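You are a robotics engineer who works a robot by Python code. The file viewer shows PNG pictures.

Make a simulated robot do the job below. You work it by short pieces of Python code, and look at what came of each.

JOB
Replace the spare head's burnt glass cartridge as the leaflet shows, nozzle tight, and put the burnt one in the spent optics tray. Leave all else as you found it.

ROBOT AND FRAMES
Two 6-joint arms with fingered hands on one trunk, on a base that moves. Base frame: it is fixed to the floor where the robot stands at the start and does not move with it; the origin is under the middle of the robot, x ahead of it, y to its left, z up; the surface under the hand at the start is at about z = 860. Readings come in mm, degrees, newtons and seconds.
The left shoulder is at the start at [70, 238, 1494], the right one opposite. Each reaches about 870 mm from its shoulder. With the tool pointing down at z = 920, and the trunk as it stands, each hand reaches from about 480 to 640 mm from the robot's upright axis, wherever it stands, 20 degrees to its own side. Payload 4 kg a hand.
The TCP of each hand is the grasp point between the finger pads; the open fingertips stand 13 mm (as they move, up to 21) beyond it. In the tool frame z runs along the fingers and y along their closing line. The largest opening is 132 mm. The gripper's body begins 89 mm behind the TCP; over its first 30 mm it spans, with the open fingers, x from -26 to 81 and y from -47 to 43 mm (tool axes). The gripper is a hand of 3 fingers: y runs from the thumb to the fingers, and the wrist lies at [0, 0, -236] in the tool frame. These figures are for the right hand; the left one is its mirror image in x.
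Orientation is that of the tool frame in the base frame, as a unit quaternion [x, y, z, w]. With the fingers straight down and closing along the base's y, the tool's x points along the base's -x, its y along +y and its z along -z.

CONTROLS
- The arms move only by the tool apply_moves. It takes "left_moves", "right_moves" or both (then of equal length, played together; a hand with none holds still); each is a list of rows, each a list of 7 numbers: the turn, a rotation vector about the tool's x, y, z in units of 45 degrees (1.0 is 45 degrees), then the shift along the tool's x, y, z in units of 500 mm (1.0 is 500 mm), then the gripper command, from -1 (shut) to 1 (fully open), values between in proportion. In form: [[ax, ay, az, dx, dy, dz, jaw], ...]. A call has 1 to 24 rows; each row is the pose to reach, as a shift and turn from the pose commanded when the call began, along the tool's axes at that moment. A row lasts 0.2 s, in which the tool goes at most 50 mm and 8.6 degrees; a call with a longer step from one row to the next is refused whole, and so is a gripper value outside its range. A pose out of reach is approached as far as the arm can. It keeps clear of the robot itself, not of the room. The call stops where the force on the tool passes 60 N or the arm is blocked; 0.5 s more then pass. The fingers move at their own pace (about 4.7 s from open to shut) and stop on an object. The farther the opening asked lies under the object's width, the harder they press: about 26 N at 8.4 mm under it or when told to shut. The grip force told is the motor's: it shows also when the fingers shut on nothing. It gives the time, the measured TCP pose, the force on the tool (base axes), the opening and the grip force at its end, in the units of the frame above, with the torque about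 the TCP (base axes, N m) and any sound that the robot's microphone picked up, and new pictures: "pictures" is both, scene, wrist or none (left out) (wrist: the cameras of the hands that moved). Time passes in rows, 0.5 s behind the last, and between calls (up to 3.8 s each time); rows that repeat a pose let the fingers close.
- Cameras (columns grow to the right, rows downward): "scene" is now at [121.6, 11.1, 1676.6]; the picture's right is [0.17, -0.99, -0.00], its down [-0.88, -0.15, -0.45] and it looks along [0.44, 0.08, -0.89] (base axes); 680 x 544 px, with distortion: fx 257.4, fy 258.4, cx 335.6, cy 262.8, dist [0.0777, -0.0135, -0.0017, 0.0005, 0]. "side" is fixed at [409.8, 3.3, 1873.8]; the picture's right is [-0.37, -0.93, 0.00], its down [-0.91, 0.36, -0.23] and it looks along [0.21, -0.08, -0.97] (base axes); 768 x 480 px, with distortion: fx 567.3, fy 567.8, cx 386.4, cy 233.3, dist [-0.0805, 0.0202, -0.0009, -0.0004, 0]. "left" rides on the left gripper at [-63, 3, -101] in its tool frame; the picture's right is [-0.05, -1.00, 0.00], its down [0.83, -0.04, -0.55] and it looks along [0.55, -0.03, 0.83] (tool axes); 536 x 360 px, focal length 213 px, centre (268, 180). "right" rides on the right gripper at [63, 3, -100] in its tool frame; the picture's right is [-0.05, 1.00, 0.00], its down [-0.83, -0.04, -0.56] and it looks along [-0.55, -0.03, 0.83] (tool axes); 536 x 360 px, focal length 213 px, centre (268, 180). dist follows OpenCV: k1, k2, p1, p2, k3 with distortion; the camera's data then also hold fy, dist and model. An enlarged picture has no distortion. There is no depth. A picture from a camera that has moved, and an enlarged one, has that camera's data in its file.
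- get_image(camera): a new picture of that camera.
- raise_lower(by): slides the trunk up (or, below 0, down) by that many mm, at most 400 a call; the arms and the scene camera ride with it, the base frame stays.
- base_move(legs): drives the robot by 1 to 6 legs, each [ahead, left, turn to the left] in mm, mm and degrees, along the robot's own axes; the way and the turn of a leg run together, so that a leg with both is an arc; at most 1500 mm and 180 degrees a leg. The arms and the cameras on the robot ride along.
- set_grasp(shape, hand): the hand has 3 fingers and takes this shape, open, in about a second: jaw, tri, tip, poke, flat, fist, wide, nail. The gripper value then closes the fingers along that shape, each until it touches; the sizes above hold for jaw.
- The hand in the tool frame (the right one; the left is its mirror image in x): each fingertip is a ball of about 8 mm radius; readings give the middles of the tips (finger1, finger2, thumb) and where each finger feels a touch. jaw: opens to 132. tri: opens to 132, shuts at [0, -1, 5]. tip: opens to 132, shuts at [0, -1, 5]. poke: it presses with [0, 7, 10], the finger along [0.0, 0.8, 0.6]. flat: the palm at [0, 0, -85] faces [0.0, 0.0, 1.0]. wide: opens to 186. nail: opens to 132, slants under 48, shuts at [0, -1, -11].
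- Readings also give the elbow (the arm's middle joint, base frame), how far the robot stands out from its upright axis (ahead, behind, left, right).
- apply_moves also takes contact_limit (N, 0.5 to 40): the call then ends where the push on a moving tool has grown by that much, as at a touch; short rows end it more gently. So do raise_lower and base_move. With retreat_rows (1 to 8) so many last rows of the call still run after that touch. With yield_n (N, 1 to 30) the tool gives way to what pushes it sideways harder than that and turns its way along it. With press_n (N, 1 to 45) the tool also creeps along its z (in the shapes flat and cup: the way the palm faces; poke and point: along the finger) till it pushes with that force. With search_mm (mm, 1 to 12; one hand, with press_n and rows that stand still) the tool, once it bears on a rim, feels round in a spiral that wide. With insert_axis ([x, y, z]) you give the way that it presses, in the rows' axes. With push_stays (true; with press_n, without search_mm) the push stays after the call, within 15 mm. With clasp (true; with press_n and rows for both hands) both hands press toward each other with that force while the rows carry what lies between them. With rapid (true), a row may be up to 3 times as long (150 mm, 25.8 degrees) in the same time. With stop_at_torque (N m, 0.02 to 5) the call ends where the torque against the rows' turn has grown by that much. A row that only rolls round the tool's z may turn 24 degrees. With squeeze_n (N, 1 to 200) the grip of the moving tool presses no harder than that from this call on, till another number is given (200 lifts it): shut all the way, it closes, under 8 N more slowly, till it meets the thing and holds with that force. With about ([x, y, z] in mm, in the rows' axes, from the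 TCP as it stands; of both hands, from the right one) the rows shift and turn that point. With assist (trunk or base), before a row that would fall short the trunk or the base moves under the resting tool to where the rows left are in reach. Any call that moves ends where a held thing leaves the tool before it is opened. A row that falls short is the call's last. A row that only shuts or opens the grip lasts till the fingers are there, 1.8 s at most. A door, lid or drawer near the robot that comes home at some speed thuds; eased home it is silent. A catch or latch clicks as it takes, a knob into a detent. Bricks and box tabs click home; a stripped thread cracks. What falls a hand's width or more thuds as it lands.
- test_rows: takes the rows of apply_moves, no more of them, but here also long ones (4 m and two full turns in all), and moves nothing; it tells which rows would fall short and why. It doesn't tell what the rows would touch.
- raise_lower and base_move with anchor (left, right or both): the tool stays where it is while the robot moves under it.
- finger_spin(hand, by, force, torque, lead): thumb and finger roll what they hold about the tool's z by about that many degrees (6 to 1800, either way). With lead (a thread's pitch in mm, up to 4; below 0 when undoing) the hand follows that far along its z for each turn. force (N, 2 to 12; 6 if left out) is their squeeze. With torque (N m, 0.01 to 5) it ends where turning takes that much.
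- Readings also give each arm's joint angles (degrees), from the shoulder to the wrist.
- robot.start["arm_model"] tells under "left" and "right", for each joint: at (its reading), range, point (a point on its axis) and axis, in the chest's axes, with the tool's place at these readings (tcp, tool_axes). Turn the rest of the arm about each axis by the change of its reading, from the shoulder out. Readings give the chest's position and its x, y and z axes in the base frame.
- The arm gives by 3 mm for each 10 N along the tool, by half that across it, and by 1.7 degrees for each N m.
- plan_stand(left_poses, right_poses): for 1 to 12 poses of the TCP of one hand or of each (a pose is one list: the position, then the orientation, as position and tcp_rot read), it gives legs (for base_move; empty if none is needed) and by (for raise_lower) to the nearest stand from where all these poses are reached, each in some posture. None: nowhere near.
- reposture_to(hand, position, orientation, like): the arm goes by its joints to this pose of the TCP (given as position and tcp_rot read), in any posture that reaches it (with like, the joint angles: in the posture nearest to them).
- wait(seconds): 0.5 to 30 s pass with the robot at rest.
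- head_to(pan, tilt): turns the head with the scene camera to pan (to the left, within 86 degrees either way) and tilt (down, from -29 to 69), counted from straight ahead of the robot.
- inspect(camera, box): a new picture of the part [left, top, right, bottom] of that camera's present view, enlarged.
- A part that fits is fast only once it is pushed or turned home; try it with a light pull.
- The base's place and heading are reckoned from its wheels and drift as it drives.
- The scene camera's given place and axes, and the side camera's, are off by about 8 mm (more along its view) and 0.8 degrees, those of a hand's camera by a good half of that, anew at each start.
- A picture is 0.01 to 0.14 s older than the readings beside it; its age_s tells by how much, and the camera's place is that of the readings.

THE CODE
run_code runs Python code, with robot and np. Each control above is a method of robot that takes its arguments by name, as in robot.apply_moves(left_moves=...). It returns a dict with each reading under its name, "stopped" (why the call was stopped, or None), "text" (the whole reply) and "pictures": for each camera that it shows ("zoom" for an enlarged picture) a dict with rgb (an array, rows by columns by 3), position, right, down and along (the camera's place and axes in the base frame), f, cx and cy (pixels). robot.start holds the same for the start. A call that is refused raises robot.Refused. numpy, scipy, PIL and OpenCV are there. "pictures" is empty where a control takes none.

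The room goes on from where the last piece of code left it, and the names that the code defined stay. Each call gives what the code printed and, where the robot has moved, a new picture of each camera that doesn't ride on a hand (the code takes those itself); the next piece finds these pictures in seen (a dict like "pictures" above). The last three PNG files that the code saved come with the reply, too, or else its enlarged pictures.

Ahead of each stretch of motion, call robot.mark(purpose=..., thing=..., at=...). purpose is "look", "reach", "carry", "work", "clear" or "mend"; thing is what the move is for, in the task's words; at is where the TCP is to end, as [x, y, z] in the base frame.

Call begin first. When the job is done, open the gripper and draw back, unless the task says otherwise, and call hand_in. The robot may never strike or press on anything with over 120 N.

Request:
begin()

```text
The code runs in /workdir/runs/start0.
time_s: 0.0
left_position: [569.3, 246.9, 1071.4]
left_tcp_rot: [0.0, 1.0, 0.0, -0.001]
left_contact_force: [0.4, 1.0, -0.4]
left_moment: [0.01, -0.02, -0.01]
left_opening: 132.0
left_finger_force: 0.0
left_shape: jaw
left_fingertips: [[-12.7, 73.1, 5.7], [12.2, 74.0, 4.8], [-0.4, -74.4, 4.3]]
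left_joint angles: [30.5, 1.4, 0.0, 78.9, 1.3, -109.3, 89.7]
left_elbow: [255.8, 244.3, 1233.8]
right_position: [530.1, -307.8, 1092.0]
right_tcp_rot: [0.0, 1.0, -0.001, -0.001]
right_contact_force: [-0.5, 0.3, -0.2]
right_moment: [0.06, 0.03, -0.04]
right_opening: 131.5
right_finger_force: 0.1
right_shape: jaw
right_fingertips: [[12.8, 74.1, 5.2], [-11.6, 74.3, 5.0], [0.5, -75.0, 3.4]]
right_joint angles: [24.7, 11.7, 0.0, 90.8, 11.8, -115.4, -89.8]
right_elbow: [228.0, -305.6, 1221.6]
trunk travel left (down, up): [-940.0, 0.0]
robot x, y, heading: [1.5, 4.9, 0.1]
stands out: [657.0, 235.0, 331.0, 394.0]
chest position: [4.2, -1.3, 1492.9]
chest axes: [[1.0, 0.0, -0.0029], [0.0, 1.0, 0.0002], [0.0029, -0.0002, 1.0]]
head pan, tilt: [9.7, 63.1]
at 0 s; pictures: scene, side
```

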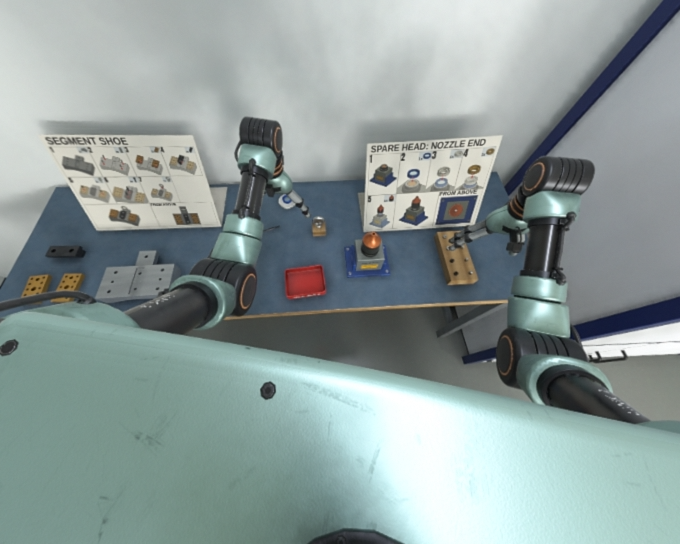

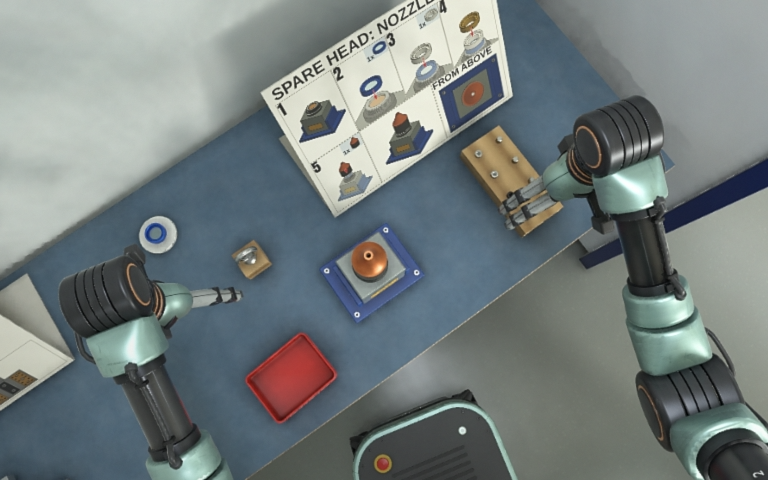

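```python
from PIL import Image
import os
print(os.getcwd())
print(robot.start.keys())
def zoom(cam, box, name):
    r = robot.inspect(camera=cam, box=box)
    p = r['pictures']['zoom']
    Image.fromarray(p['rgb']).save(name)
    print(name, p['rgb'].shape, {k:v for k,v in p.items() if k!='rgb'})
    return p
z1=zoom('side',[255,0,525,220],'z1.png')
z2=zoom('scene',[355,125,510,240],'z2.png')
z3=zoom('side',[310,215,430,325],'z3.png')
```

```text
/workdir/runs/start0
dict_keys(['stopped', 'text', 'time_s', 'left_position', 'left_tcp_rot', 'left_contact_force', 'left_moment', 'left_opening', 'left_finger_force', 'left_shape', 'left_fingertips', 'left_joint angles', 'left_elbow', 'right_position', 'right_tcp_rot', 'right_contact_force', 'right_moment', 'right_opening', 'right_finger_force', 'right_shape', 'right_fingertips', 'right_joint angles', 'right_elbow', 'trunk travel left (down, up)', 'robot x, y, heading', 'stands out', 'chest position', 'chest axes', 'head pan, tilt', 'pictures', 'arm_model'])
z1.png (480, 768, 3) {'position': array([ 409.8,    3.3, 1873.8]), 'right': array([-0.3688, -0.9295,  0.    ]), 'down': array([-0.9056,  0.3594, -0.2251]), 'along': array([ 0.2093, -0.083 , -0.9743]), 'f': 1216.6, 'cx': 375.8, 'cy': 508.4, 'age_s': 0.109}
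z2.png (545, 680, 3) {'position': array([ 121.6,   11.1, 1676.6]), 'right': array([ 1.679e-01, -9.858e-01, -7.000e-04]), 'down': array([-0.8807, -0.1497, -0.4494]), 'along': array([ 0.4429,  0.0761, -0.8933]), 'f': 1167.5, 'cx': -86.1, 'cy': 626.3, 'age_s': 0.13}
z3.png (480, 768, 3) {'position': array([ 409.8,    3.3, 1873.8]), 'right': array([-0.3688, -0.9295,  0.    ]), 'down': array([-0.9056,  0.3594, -0.2251]), 'along': array([ 0.2093, -0.083 , -0.9743]), 'f': 2469.5, 'cx': 455.7, 'cy': 79.6, 'age_s': 0.109}
at 0 s; pictures: z1.png, z2.png, z3.png
```

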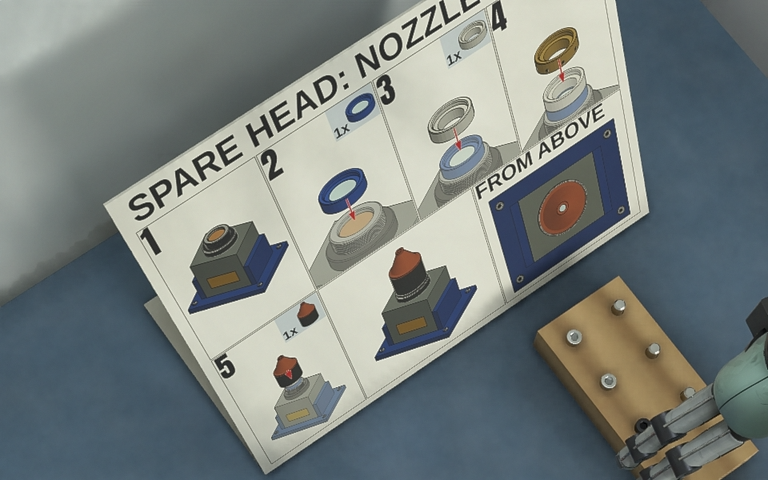

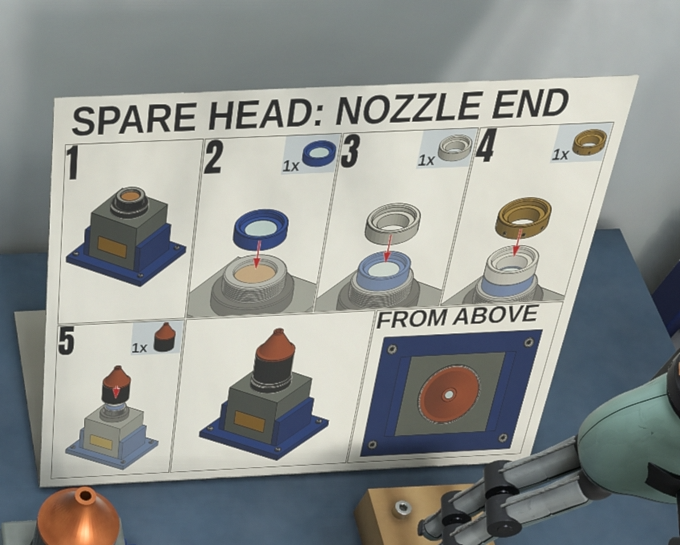

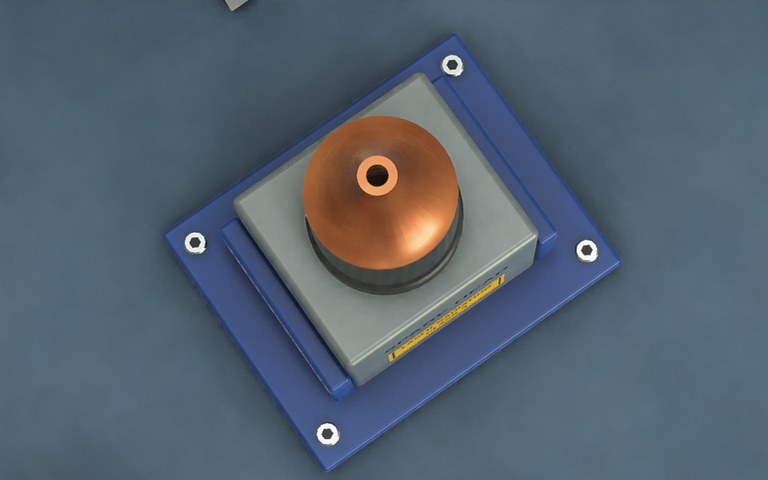

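```python
z1=zoom('scene',[395,148,450,196],'z1.png')
z2=zoom('scene',[445,143,500,191],'z2.png')
z3=zoom('scene',[335,220,405,285],'z3.png')
```

```text
z1.png (545, 680, 3) {'position': array([ 121.6,   11.1, 1676.6]), 'right': array([ 1.679e-01, -9.858e-01, -7.000e-04]), 'down': array([-0.8807, -0.1497, -0.4494]), 'along': array([ 0.4429,  0.0761, -0.8933]), 'f': 2990.7, 'cx': -649.7, 'cy': 1301.5, 'age_s': 0.13}
z2.png (545, 680, 3) {'position': array([ 121.6,   11.1, 1676.6]), 'right': array([ 1.679e-01, -9.858e-01, -7.000e-04]), 'down': array([-0.8807, -0.1497, -0.4494]), 'along': array([ 0.4429,  0.0761, -0.8933]), 'f': 2995.7, 'cx': -1203.4, 'cy': 1348.1, 'age_s': 0.13}
z3.png (545, 680, 3) {'position': array([ 121.6,   11.1, 1676.6]), 'right': array([ 1.679e-01, -9.858e-01, -7.000e-04]), 'down': array([-0.8807, -0.1497, -0.4494]), 'along': array([ 0.4429,  0.0761, -0.8933]), 'f': 2171.8, 'cx': 51.5, 'cy': 358.3, 'age_s': 0.13}
at 0 s; pictures: z1.png, z2.png, z3.png
```

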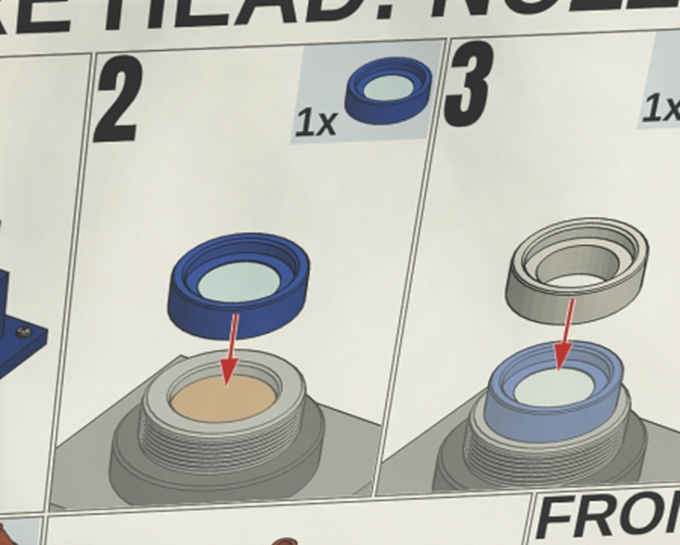

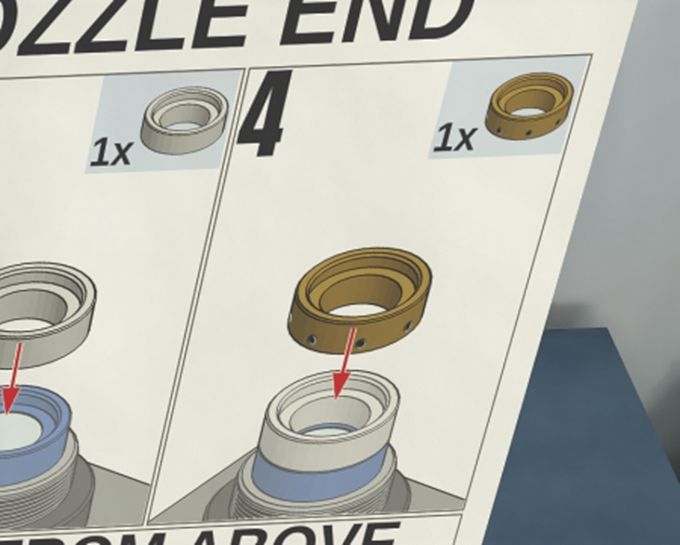

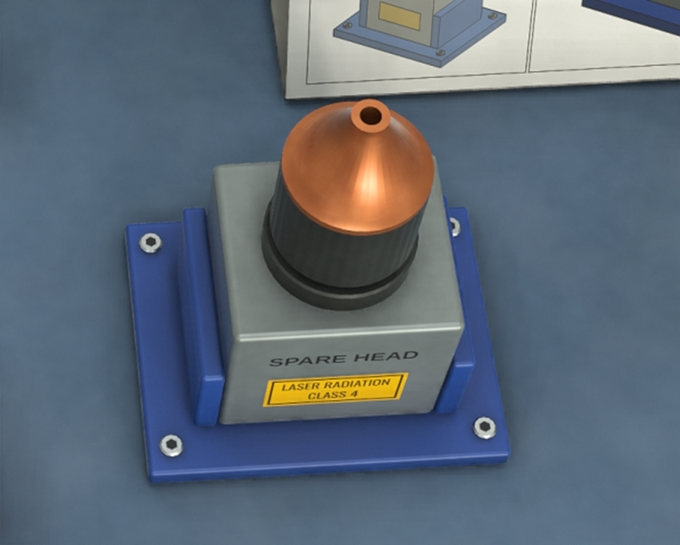

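```python
z4=zoom('side',[120,205,200,265],'z4.png')
z5=zoom('side',[215,230,295,290],'z5.png')
z6=zoom('side',[230,320,360,430],'z6.png')
```

```text
z4.png (480, 768, 3) {'position': array([ 409.8,    3.3, 1873.8]), 'right': array([-0.3688, -0.9295,  0.    ]), 'down': array([-0.9056,  0.3594, -0.2251]), 'along': array([ 0.2093, -0.083 , -0.9743]), 'f': 4464.9, 'cx': 2189.9, 'cy': 225.3, 'age_s': 0.109}
z5.png (480, 768, 3) {'position': array([ 409.8,    3.3, 1873.8]), 'right': array([-0.3688, -0.9295,  0.    ]), 'down': array([-0.9056,  0.3594, -0.2251]), 'along': array([ 0.2093, -0.083 , -0.9743]), 'f': 4503.3, 'cx': 1433.1, 'cy': 26.1, 'age_s': 0.109}
z6.png (480, 768, 3) {'position': array([ 409.8,    3.3, 1873.8]), 'right': array([-0.3688, -0.9295,  0.    ]), 'down': array([-0.9056,  0.3594, -0.2251]), 'along': array([ 0.2093, -0.083 , -0.9743]), 'f': 2410.7, 'cx': 777.7, 'cy': -369.1, 'age_s': 0.109}
at 0 s; pictures: z4.png, z5.png, z6.png
```

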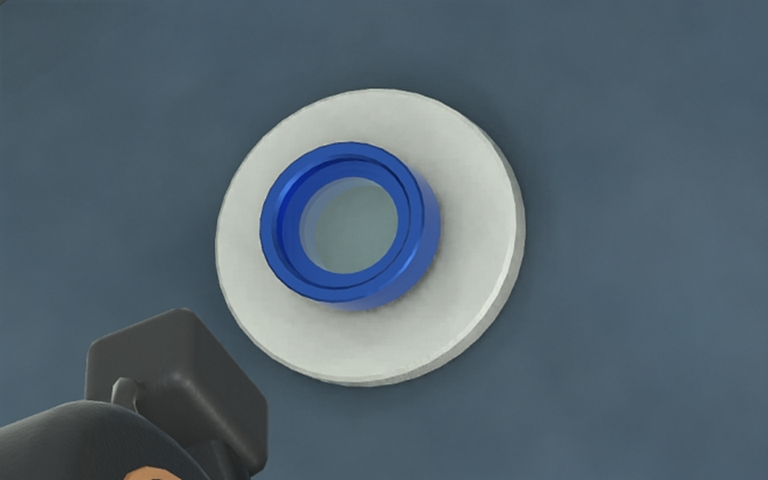

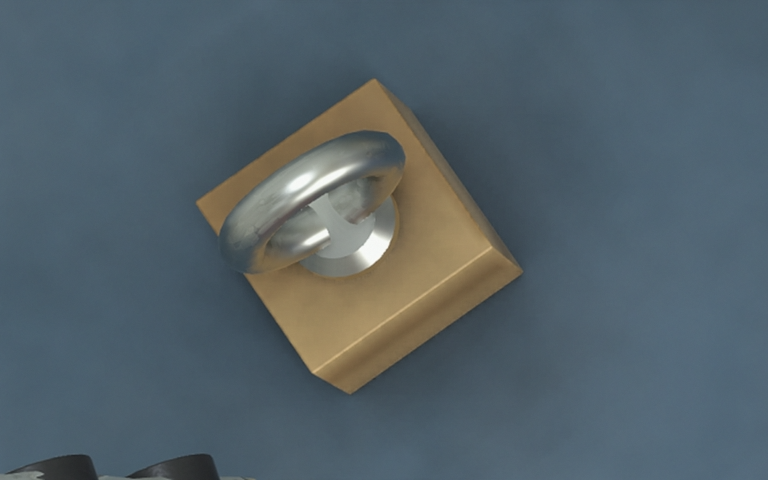

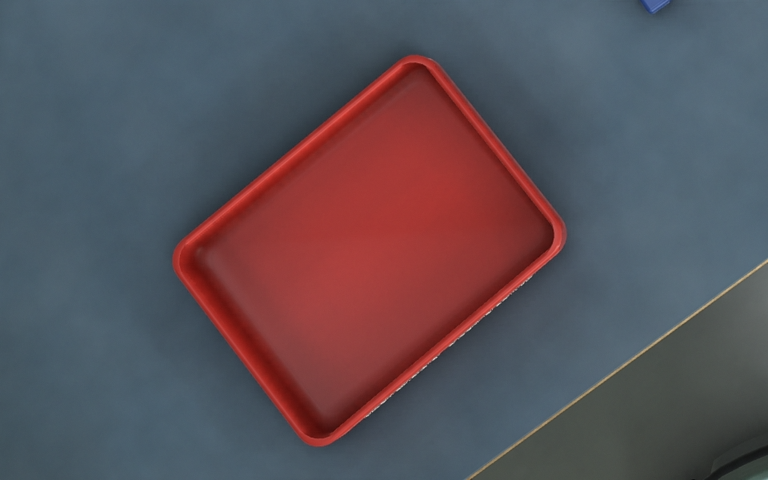

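```python
z7=zoom('scene',[275,255,340,307],'z7.png')
z8=zoom('scene',[265,180,335,240],'z8.png')
z9=zoom('scene',[0,120,260,330],'z9.png')
print(robot.start['arm_model'])
print({k:{a:b for a,b in v.items() if a!='rgb'} for k,v in robot.start['pictures'].items()})
```

```text
z7.png (545, 680, 3) {'position': array([ 121.6,   11.1, 1676.6]), 'right': array([ 1.679e-01, -9.858e-01, -7.000e-04]), 'down': array([-0.8807, -0.1497, -0.4494]), 'along': array([ 0.4429,  0.0761, -0.8933]), 'f': 2705.1, 'cx': 634.0, 'cy': 82.5, 'age_s': 0.13}
z8.png (545, 680, 3) {'position': array([ 121.6,   11.1, 1676.6]), 'right': array([ 1.679e-01, -9.858e-01, -7.000e-04]), 'down': array([-0.8807, -0.1497, -0.4494]), 'along': array([ 0.4429,  0.0761, -0.8933]), 'f': 2372.1, 'cx': 666.0, 'cy': 752.8, 'age_s': 0.13}
z9.png (545, 680, 3) {'position': array([ 121.6,   11.1, 1676.6]), 'right': array([ 1.679e-01, -9.858e-01, -7.000e-04]), 'down': array([-0.8807, -0.1497, -0.4494]), 'along': array([ 0.4429,  0.0761, -0.8933]), 'f': 686.4, 'cx': 851.0, 'cy': 368.3, 'age_s': 0.13}
{'left': {'at': [30.52, 1.37, 0.0, 78.9, 1.25, -109.31, 89.71], 'range': [[-66.0, 170.0], [-23.0, 147.0], [0.0, 0.0], [2.0, 144.0], [-164.0, 164.0], [-115.0, 115.0], [-172.0, 172.0]], 'point': [[65.6, 168.2, 0.6], [65.6, 238.0, 0.6], [114.7, 240.3, -82.1], [254.9, 245.6, -259.7], [360.0, 246.8, -254.1], [562.1, 247.8, -182.2], [562.4, 247.8, -237.2]], 'axis': [[0.0, -1.0, 0.0002], [0.86, 0.0001, 0.5103], [0.0, 0.0, 0.0], [0.0122, -0.9997, -0.0204], [-0.9421, -0.0047, -0.3352], [0.0049, -1.0, 0.0002], [-0.0049, 0.0002, 1.0]], 'slides': [False, False, False, False, False, False, False], 'tcp': [563.3, 247.7, -418.5], 'tool_axes': [[-1.0, 0.0002, -0.0049], [0.0002, 1.0, -0.0002], [0.0049, -0.0002, -1.0]]}, 'right': {'at': [24.71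, 11.73, 0.0, 90.79, 11.81, -115.38, -89.83], 'range': [[-66.0, 170.0], [-23.0, 147.0], [0.0, 0.0], [2.0, 144.0], [-164.0, 164.0], [-115.0, 115.0], [-172.0, 172.0]], 'point': [[65.6, -167.5, 0.7], [65.6, -237.3, 0.7], [105.2, -256.9, -84.7], [224.8, -302.6, -271.4], [328.5, -308.4, -254.1], [521.9, -307.8, -161.3], [522.1, -307.8, -216.3]], 'axis': [[0.0, -1.0, 0.0002], [-0.9072, -0.0001, -0.4207], [0.0, 0.0, 0.0], [-0.0855, -0.9791, 0.1847], [0.9014, 0.0029, 0.4329], [0.0031, -1.0, 0.0002], [0.0047, -0.0001, -1.0]], 'slides': [False, False, False, False, False, False, False], 'tcp': [523.0, -307.8, -397.6], 'tool_axes': [[-1.0, -0.0001, -0.0047], [-0.0001, 1.0, -0.0001], [0.0047, -0.0001, -1.0]]}}
{'scene': {'position': array([ 121.6,   11.1, 1676.6]), 'right': array([ 1.679e-01, -9.858e-01, -7.000e-04]), 'down': array([-0.8807, -0.1497, -0.4494]), 'along': array([ 0.4429,  0.0761, -0.8933]), 'f': 257.4, 'cx': 335.6, 'cy': 262.8, 'fy': 258.4, 'dist': array([ 0.0777, -0.0135, -0.0017,  0.0005,  0.    ]), 'model': 'radial', 'age_s': 0.13}, 'right': {'position': array([ 467.2, -305. , 1193.9]), 'right': array([0.0512, 0.9987, 0.0017]), 'down': array([ 0.8306, -0.0436,  0.5551]), 'along': array([ 0.5545, -0.027 , -0.8318]), 'f': 213.4, 'cx': 268.0, 'cy': 180.0, 'age_s': 0.109}, 'left': {'position': array([ 632.7,  251.3, 1172.2]), 'right': array([ 5.180e-02, -9.987e-01, -1.000e-04]), 'down': array([-0.8304, -0.0431,  0.5555]), 'along': array([-0.5547, -0.0287, -0.8315]), 'f': 213.4, 'cx': 268.0, 'cy': 180.0, 'age_s': 0.11}, 'side': {'position': array([ 409.8,    3.3, 1873.8]), 'right': array([-0.3688, -0.9295,  0.    ]), 'down': array([-0.9056,  0.3594, -0.2251]), 'along': array([ 0.2093, -0.083 , -0.9743]), 'f': 567.3, 'cx': 386.4, 'cy': 233.3, 'fy': 567.8, 'dist': array([-0.0805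,  0.0202, -0.0009, -0.0004,  0.    ]), 'model': 'radial', 'age_s': 0.109}}
at 0 s; pictures: z7.png, z8.png, z9.png
```

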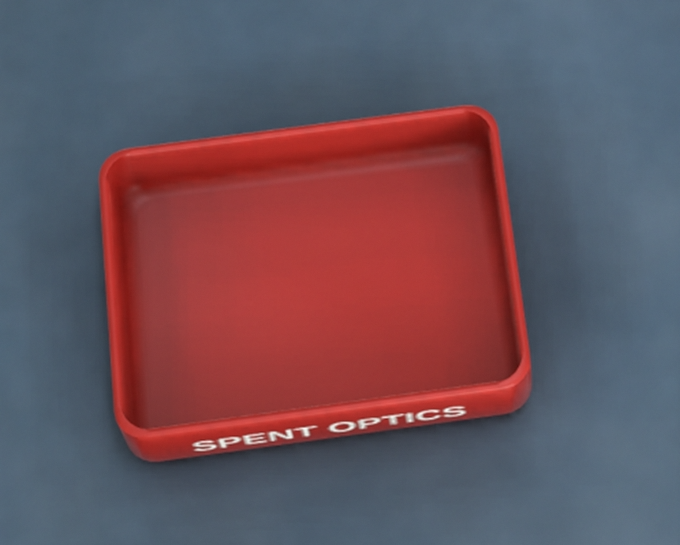

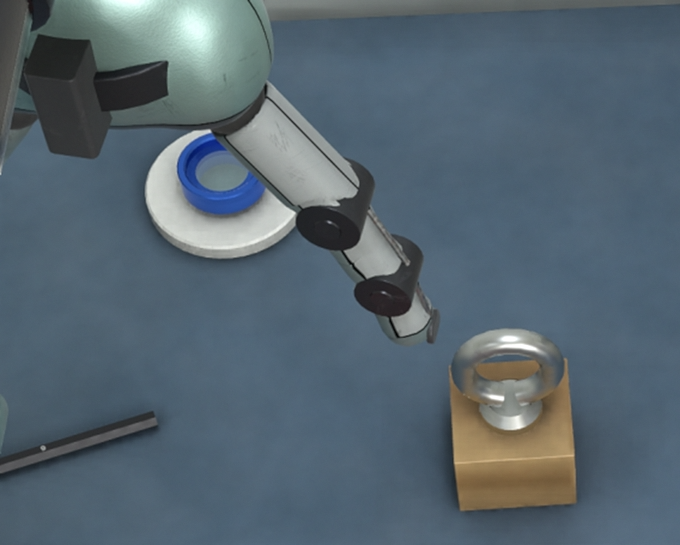

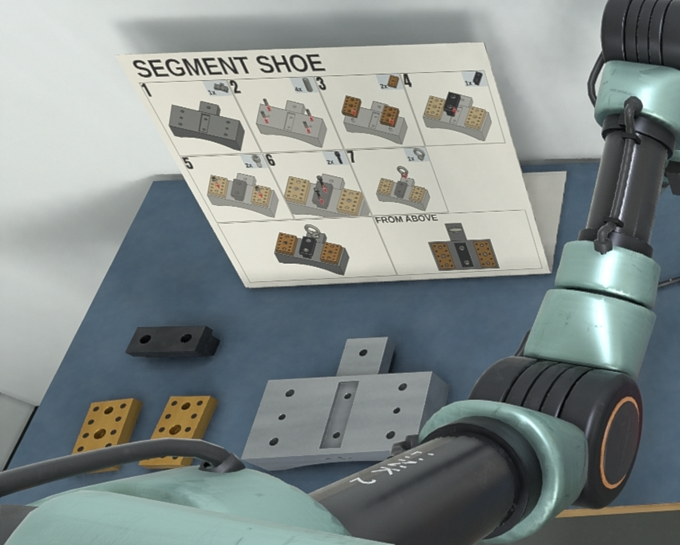

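```python
import cv2
from scipy.spatial.transform import Rotation as Rot
np.set_printoptions(precision=2, suppress=True)
def ray(p,u,v):
    if 'dist' in p and p.get('dist') is not None:
        K=np.array([[p['f'],0,p['cx']],[0,p.get('fy',p['f']),p['cy']],[0,0,1]])
        x,y=cv2.undistortPoints(np.array([[[u,v]]],float),K,np.array(p['dist'],float))[0,0]
    else:
        x=(u-p['cx'])/p['f']; y=(v-p['cy'])/p['f']
    d=np.array(p['along'])+x*np.array(p['right'])+y*np.array(p['down'])
    return np.array(p['position'],float), d/np.linalg.norm(d)
def proj(p,X):
    X=np.atleast_2d(X)-np.array(p['position'])
    z=X@np.array(p['along']); x=X@np.array(p['right'])/z; y=X@np.array(p['down'])/z
    if 'dist' in p and p.get('dist') is not None:
        k1,k2,p1,p2,k3=p['dist']; r2=x*x+y*y; c=1+k1*r2+k2*r2*r2+k3*r2**3
        x,y=x*c+2*p1*x*y+p2*(r2+2*x*x), y*c+p1*(r2+2*y*y)+2*p2*x*y
    return np.squeeze(np.stack([p['cx']+p['f']*x,p['cy']+p.get('fy',p['f'])*y],-1))
def atz(p,u,v,z):
    o,d=ray(p,u,v); return o+d*(z-o[2])/d[2]
def tri(*obs):
    A=np.zeros((3,3));b=np.zeros(3);R=[]
    for p,u,v in obs:
        o,d=ray(p,u,v);M=np.eye(3)-np.outer(d,d);A+=M;b+=M@o;R.append((o,M))
    X=np.linalg.solve(A,b)
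    return X,[round(float(np.linalg.norm(M@(X-o))),1) for o,M in R]
zs=robot.inspect(camera='side',box=[310,215,430,325])['pictures']['zoom']
zc=z3
print('tip',tri((zs,377,175),(zc,371,116)))
print('screw FL',tri((zs,195,243),(zc,150,242)))
print('screw NL',tri((zs,327,434),(zc,171,444)))
print('screw NR',tri((zs,587,250),(zc,485,426)))
print('body NL top',tri((zs,356,364),(zc,233,339)))
print('body NR top',tri((zs,536,236),(zc,463,326)))
print('body FL top',tri((zs,236,204),(zc,216,167)))
print('copper rim ctr',tri((zs,381,192),(zc,357,167)))
print('tray NL',tri((z6,316,443),(z7,120,427)))
print('tray NR',tri((z6,563,236),(z7,524,378)))
print('tray FR',tri((z6,415,57),(z7,490,110)))
print('tray FL',tri((z6,176,262),(z7,106,157)))
print('block NL bottom',tri((z5,350,394),(z8,460,510)))
print('block NR bottom',tri((z5,523,271),(z8,576,503)))
print('cart top',tri((z4,342,222),(z8,221,167)))
print('pad top',tri((z4,366,235),(z8,224,188)))
for c in ['left','right']:
    Image.fromarray(robot.start['pictures'][c]['rgb']).save(c+'.png')
```

```text
tip (array([ 575.07,  -31.26, 1000.81]), [0.5, 0.5])
screw FL (array([609.58,  47.16, 824.25]), [2.6, 2.6])
screw NL (array([512.7 ,  23.56, 822.88]), [2.5, 2.5])
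screw NR (array([ 545.37, -109.25,  819.95]), [2.0, 2.0])
body NL top (array([526.28,   3.06, 902.19]), [3.7, 3.7])
body NR top (array([547.36, -84.57, 902.59]), [1.0, 1.0])
body FL top (array([602.71,  22.53, 906.2 ]), [1.8, 1.8])
copper rim ctr (array([575.38, -31.19, 964.47]), [1.1, 1.1])
tray NL (array([384.36, 220.56, 842.26]), [4.9, 4.9])
tray NR (array([424.56,  96.95, 836.76]), [3.1, 3.1])
tray FR (array([516.15, 127.34, 843.15]), [1.7, 1.7])
tray FL (array([472.75, 247.47, 853.07]), [4.0, 4.0])
block NL bottom (array([648.33, 187.66, 815.88]), [3.2, 3.2])
block NR bottom (array([661.91, 140.05, 813.01]), [3.0, 3.0])
cart top (array([794.6 , 326.68, 839.42]), [3.2, 3.2])
pad top (array([794.83, 327.34, 824.62]), [3.7, 3.7])
at 0 s; pictures: left.png, right.png
```

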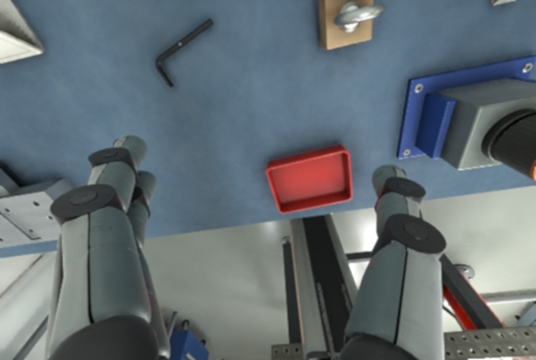

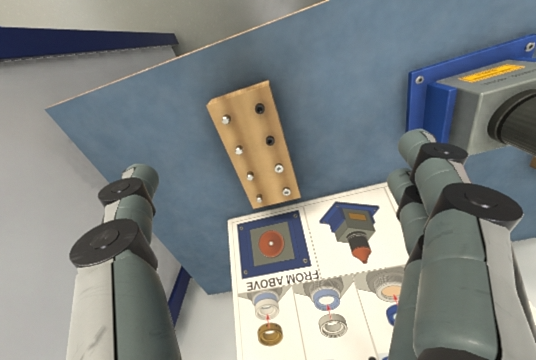

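```python
l1=zoom('left',[386,45,536,195],'l1.png')
r1=zoom('right',[396,25,536,165],'r1.png')
l2=zoom('left',[255,135,365,225],'l2.png')
```

```text
l1.png (360, 536, 3) {'position': array([ 632.7,  251.3, 1172.2]), 'right': array([ 0.05, -1.  , -0.  ]), 'down': array([-0.83, -0.04,  0.56]), 'along': array([-0.55, -0.03, -0.83]), 'f': 512.2, 'cx': -107.2, 'cy': 324.0, 'age_s': 0.11}
r1.png (360, 536, 3) {'position': array([ 467.2, -305. , 1193.9]), 'right': array([0.05, 1.  , 0.  ]), 'down': array([ 0.83, -0.04,  0.56]), 'along': array([ 0.55, -0.03, -0.83]), 'f': 548.8, 'cx': -153.1, 'cy': 398.6, 'age_s': 0.109}
l2.png (360, 536, 3) {'position': array([ 632.7,  251.3, 1172.2]), 'right': array([ 0.05, -1.  , -0.  ]), 'down': array([-0.83, -0.04,  0.56]), 'along': array([-0.55, -0.03, -0.83]), 'f': 853.7, 'cx': 100.0, 'cy': 180.0, 'age_s': 0.11}
at 0 s; pictures: l1.png, r1.png, l2.png
```

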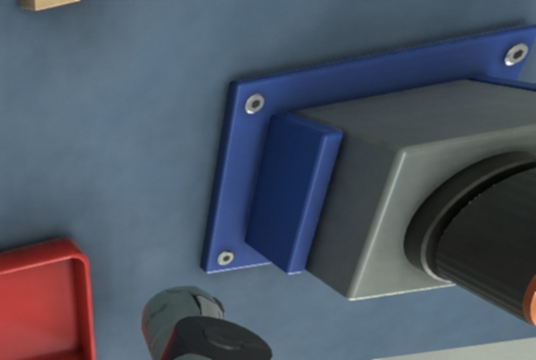

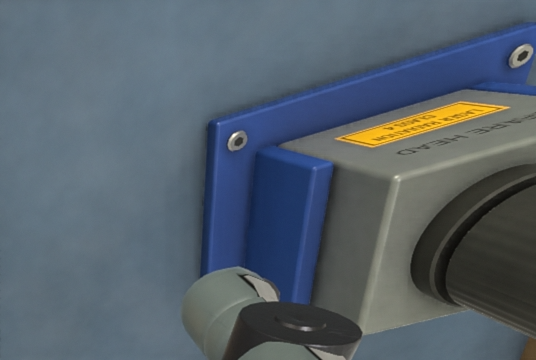

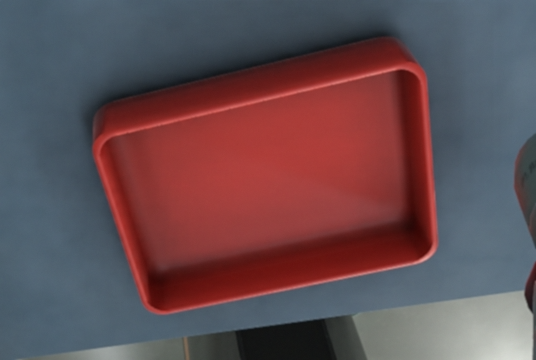

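```python
l3=zoom('left',[300,0,400,66],'l3.png')
r2=zoom('right',[190,70,400,225],'r2.png')
s2=zoom('side',[440,110,590,245],'s2.png')
```

```text
l3.png (360, 536, 3) {'position': array([ 632.7,  251.3, 1172.2]), 'right': array([ 0.05, -1.  , -0.  ]), 'down': array([-0.83, -0.04,  0.56]), 'along': array([-0.55, -0.03, -0.83]), 'f': 1144.0, 'cx': -171.5, 'cy': 964.8, 'age_s': 0.11}
r2.png (360, 536, 3) {'position': array([ 467.2, -305. , 1193.9]), 'right': array([0.05, 1.  , 0.  ]), 'down': array([ 0.83, -0.04,  0.56]), 'along': array([ 0.55, -0.03, -0.83]), 'f': 495.7, 'cx': 205.3, 'cy': 255.5, 'age_s': 0.109}
s2.png (480, 768, 3) {'position': array([ 409.8,    3.3, 1873.8]), 'right': array([-0.37, -0.93,  0.  ]), 'down': array([-0.91,  0.36, -0.23]), 'along': array([ 0.21, -0.08, -0.97]), 'f': 1991.6, 'cx': -72.7, 'cy': 438.1, 'age_s': 0.109}
at 0 s; pictures: l3.png, r2.png, s2.png
```

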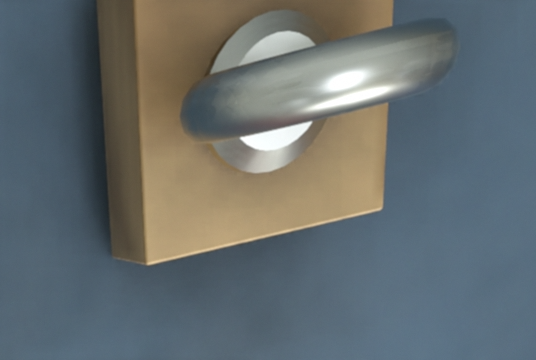

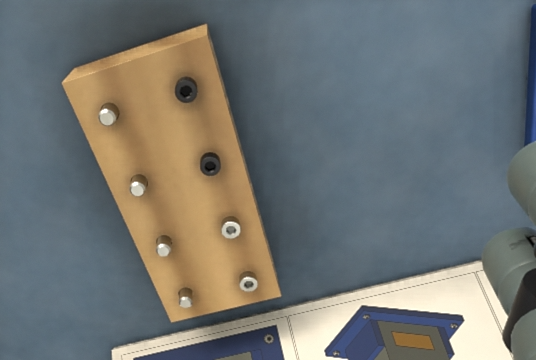

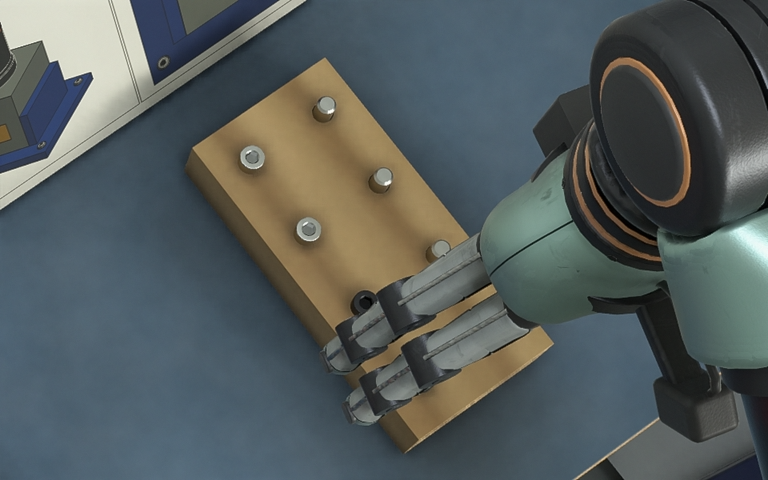

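```python
c2=zoom('scene',[420,220,500,295],'c2.png')
r3=zoom('right',[220,255,420,360],'r3.png')
```

```text
c2.png (545, 680, 3) {'position': array([ 121.6,   11.1, 1676.6]), 'right': array([ 0.17, -0.99, -0.  ]), 'down': array([-0.88, -0.15, -0.45]), 'along': array([ 0.44,  0.08, -0.89]), 'f': 1899.2, 'cx': -557.7, 'cy': 310.5, 'age_s': 0.13}
r3.png (360, 536, 3) {'position': array([ 467.2, -305. , 1193.9]), 'right': array([0.05, 1.  , 0.  ]), 'down': array([ 0.83, -0.04,  0.56]), 'along': array([ 0.55, -0.03, -0.83]), 'f': 572.0, 'cx': 128.6, 'cy': -122.4, 'age_s': 0.109}
at 0 s; pictures: c2.png, r3.png
```

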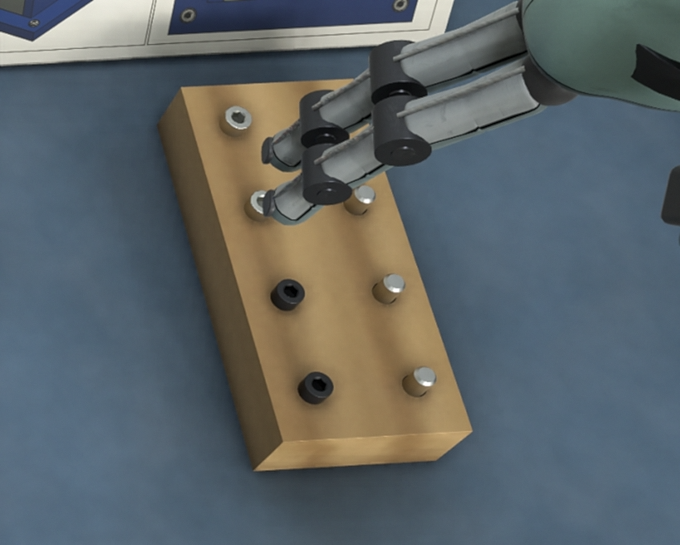

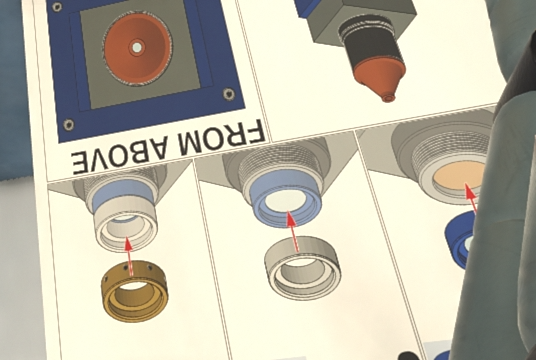

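```python
from scipy.optimize import least_squares
# observations: name -> list of (camname, pic, u, v)
OBS={
'sFL':[('side',zs,195,243),('scene',zc,150,242),('left',l1,254,103)],
'sNL':[('side',zs,327,434),('scene',zc,171,444),('left',l1,225,258),('right',r1,522,55)],
'sNR':[('side',zs,587,250),('scene',zc,485,426),('right',r1,238,141)],
'sFR':[('side',zs,452,65),('left',l1,517,54)],
'tip':[('side',zs,377,175),('scene',zc,371,116)],
'eNLt':[('side',z5,313,372),('scene',z8,455,462),('left',l3,148,264)],
'eNRt':[('side',z5,493,247),('scene',z8,574,455),('left',l3,383,208)],
'eNLb':[('side',z5,350,394),('scene',z8,460,510),('left',l3,112,257)],
'eNRb':[('side',z5,523,271),('scene',z8,576,503)],
'sv1':[('side',s2,252,157),('scene',c2,237,117),('right',r2,248,284)],
'sv2':[('side',s2,308,229),('right',r2,231,230)],
'bk1':[('scene',c2,290,291),('right',r2,210,165),('side',s2,364,301)],
'bk2':[('scene',c2,319,384),('right',r2,186,91)],
'p1':[('scene',c2,425,377),('right',r2,107,116)],
'p3':[('scene',c2,364,194),('right',r2,163,249),('side',s2,383,177)],
'p4':[('side',s2,326,105),('right',r2,185,301)],
'bNRt':[('scene',c2,472,431),('side',s2,553,343),('right',r2,63,82)],
'bNLb':[('scene',c2,254,470),('side',s2,406,453),('right',r2,206,24)],
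'bFLt':[('scene',c2,182,87),('side',s2,193,148),('right',r2,281,296)],
'bFRt':[('side',s2,325,58),('right',r2,171,322)],
'bNRb':[('scene',c2,436,461),('right',r2,75,67)],
'cart':[('side',z4,342,222),('scene',z8,221,167)],
}
CAMS=['side','scene','left','right']
CORR={c:np.zeros(6) for c in CAMS}
def cor(c,p,C=None):
    q=(CORR if C is None else C)[c]
    M=np.stack([p['right'],p['down'],p['along']],1).astype(float)
    U,_,Vt=np.linalg.svd(M); M=U@Vt
    M2=M@Rot.from_rotvec(np.radians(q[3:])).as_matrix()
    o=dict(p); o['position']=np.array(p['position'])+M@q[:3]
    o['right'],o['down'],o['along']=M2.T
    return o
KNOWN=[]  # (cam,pic,u,v,X,sigma_mm)
def bundle(OBS,extra=None,verbose=True):
    names=list(OBS)
    X0=np.array([tri(*[(cor(c,p),u,v) for c,p,u,v in OBS[n]])[0] for n in names])
    def res(x):
        C={c:x[6*i:6*i+6] for i,c in enumerate(CAMS)}; P=dict(zip(names,x[24:].reshape(-1,3)))
        r=[]
        for c in CAMS:
            s=np.array([5,5,9,.5,.5,.5])*(1 if c in('side','scene') else .55)
            r+=list(C[c]/s)
        for n in names:
            for c,p,u,v in OBS[n]:
                r+=list((proj(cor(c,p,C),P[n])-[u,v])/1.0)
        for c,p,u,v,X,s in KNOWN:
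            pc=cor(c,p,C); d=np.linalg.norm(X-pc['position'])
            r+=list((proj(pc,X)-[u,v])*d/p['f']/s)
        zz=[P[n][2] for n in('sFL','sNL','sNR','sFR')]; r+=list((zz-np.mean(zz))/0.3)
        zz=[P[n][2] for n in('eNLb','eNRb','bNLb','bNRb')]; r+=list((zz-np.mean(zz))/0.5)
        if extra: r+=list(extra(P,C))
        return np.array(r)
    s=least_squares(res,np.r_[np.concatenate([CORR[c] for c in CAMS]),X0.ravel()],loss='soft_l1')
    for i,c in enumerate(CAMS): CORR[c]=s.x[6*i:6*i+6]
    P=dict(zip(names,s.x[24:].reshape(-1,3)))
    if verbose:
        print('cost',s.cost,'max',np.abs(s.fun).max())
        for c in CAMS: print(c,CORR[c])
        sd=np.sqrt(np.diag(np.linalg.inv(s.jac.T@s.jac)))[24:].reshape(-1,3)
        for n,d in zip(names,sd): print(n,P[n],d)
    return P
P=bundle(OBS)
```

```text
cost 9.25211995565305 max 1.8303943117678614
side [ 3.6   0.96 -5.12 -0.57 -0.29 -0.29]
scene [-6.44 -1.68 -2.98  0.29  0.42 -0.7 ]
left [ 1.53 -0.07 -2.54 -0.03  0.1  -0.14]
right [ 0.8  -0.76  5.35  0.08 -0.09  0.22]
sFL [589.55  48.72 873.45] [2.59 2.39 4.07]
sNL [496.77  25.57 873.5 ] [2.51 2.34 4.08]
sNR [ 528.18 -100.35  873.53] [2.53 2.28 4.07]
sFR [620.83 -77.09 873.58] [2.67 2.34 4.09]
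tip [ 559.01  -26.19 1037.5 ] [2.43 2.22 3.96]
eNLt [626.82 183.16 896.71] [2.66 2.78 4.  ]
eNRt [638.99 137.48 896.13] [2.65 2.62 3.94]
eNLb [626.83 183.42 861.65] [2.72 2.83 4.25]
eNRb [639.33 137.66 861.41] [2.74 2.67 4.26]
sv1 [ 686.35 -284.47  902.48] [3.03 2.81 4.4 ]
sv2 [ 639.62 -295.66  903.61] [2.92 2.82 4.5 ]
bk1 [ 594.18 -307.67  901.13] [2.84 2.85 4.31]
bk2 [ 546.96 -318.89  903.11] [2.82 2.9  4.33]
p1 [ 558.   -365.51  905.33] [3.   3.24 4.69]
p3 [ 650.78 -342.12  905.89] [3.03 3.06 4.43]
p4 [ 697.82 -331.13  904.56] [3.16 3.03 4.58]
bNRt [ 540.07 -390.03  895.03] [2.9  3.33 4.49]
bNLb [ 519.05 -305.86  861.54] [2.75 2.89 4.25]
bFLt [ 703.59 -259.72  896.67] [3.04 2.73 4.41]
bFRt [ 724.71 -344.23  896.11] [3.31 3.14 4.73]
bNRb [ 539.28 -389.88  861.48] [2.93 3.36 4.26]
cart [768.4  318.99 879.69] [3.41 3.65 4.69]
at 0 s; pictures: none, as the robot has not moved
```

```python
S=cor('side',zs);Cc=cor('scene',zc);L1=cor('left',l1);R1=cor('right',r1)
print('rim',tri((S,381,192),(Cc,357,167)))
print('bodyNL',tri((S,356,364),(Cc,233,339),(L1,351,297)))
print('bodyNR',tri((S,536,236),(Cc,463,326),(R1,395,178)))
print('bodyFL',tri((S,236,204),(Cc,216,167),(L1,402,151)))
def circ(c,r,n=90):
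    t=np.linspace(0,2*np.pi,n); return np.array(c)+r*np.stack([np.cos(t),np.sin(t),0*t],1)
def over(p,circles,name,sc=2,pts=()):
    im=cv2.resize(p['rgb'],None,fx=sc,fy=sc,interpolation=cv2.INTER_CUBIC).copy()
    for c,r in circles:
        q=(proj(p,circ(c,r))+.5)*sc-.5
        for a in q: cv2.circle(im,(int(round(a[0])),int(round(a[1]))),1,(0,255,0),-1)
    for X in pts:
        a=(proj(p,np.array(X))+.5)*sc-.5; cv2.drawMarker(im,(int(round(a[0])),int(round(a[1]))),(255,0,255),cv2.MARKER_CROSS,12,1)
    Image.fromarray(im).save(name)
N=np.array([559,-26.0])
cs=[([*N,1037.5],7),([*N,1004],27.5),([*N,958],27.5),([*N,956],30),([*N,946],30)]
over(Cc,cs,'o1.png');over(S,cs,'o2.png');over(L1,cs,'o3.png')
Z4=cor('side',z4);Z8=cor('scene',z8)
print('cart dia',np.linalg.norm(atz(Z4,260,226,880)-atz(Z4,424,218,880)))
print('pad',tri((Z4,366,235),(Z8,224,188)))
print('pad dia',np.linalg.norm(atz(Z4,216,240,868)-atz(Z4,516,230,868)))
Z6=cor('side',z6);Z7=cor('scene',z7);L2=cor('left',l2)
print('tray NL',tri((Z6,316,443),(Z7,120,427),(L2,150,308)))
print('tray NR',tri((Z6,563,236),(Z7,524,378),(L2,431,255)))
print('tray FR',tri((Z6,415,57),(Z7,490,110),(L2,419,68)))
print('tray FL',tri((Z6,176,262),(Z7,106,157),(L2,99,140)))
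```

```text
rim (array([ 558.81,  -26.13, 1003.9 ]), [0.1, 0.1])
bodyNL (array([511.19,   6.01, 945.99]), [1.7, 2.1, 0.7])
bodyNR (array([531.93, -77.33, 947.07]), [0.7, 0.4, 0.7])
bodyFL (array([584.94,  25.37, 947.36]), [0.5, 0.2, 0.3])
cart dia 37.56926679456292
pad (array([768.36, 319.37, 865.9 ]), [0.3, 0.3])
pad dia 69.55806968789376
tray NL (array([373.88, 213.19, 886.65]), [1.0, 1.2, 0.3])
tray NR (array([412.04,  94.91, 887.31]), [0.5, 0.1, 0.4])
tray FR (array([500.21, 124.7 , 889.7 ]), [1.1, 1.1, 0.0])
tray FL (array([460.75, 241.52, 888.14]), [1.7, 1.3, 1.3])
at 0 s; pictures: o1.png, o2.png, o3.png
```

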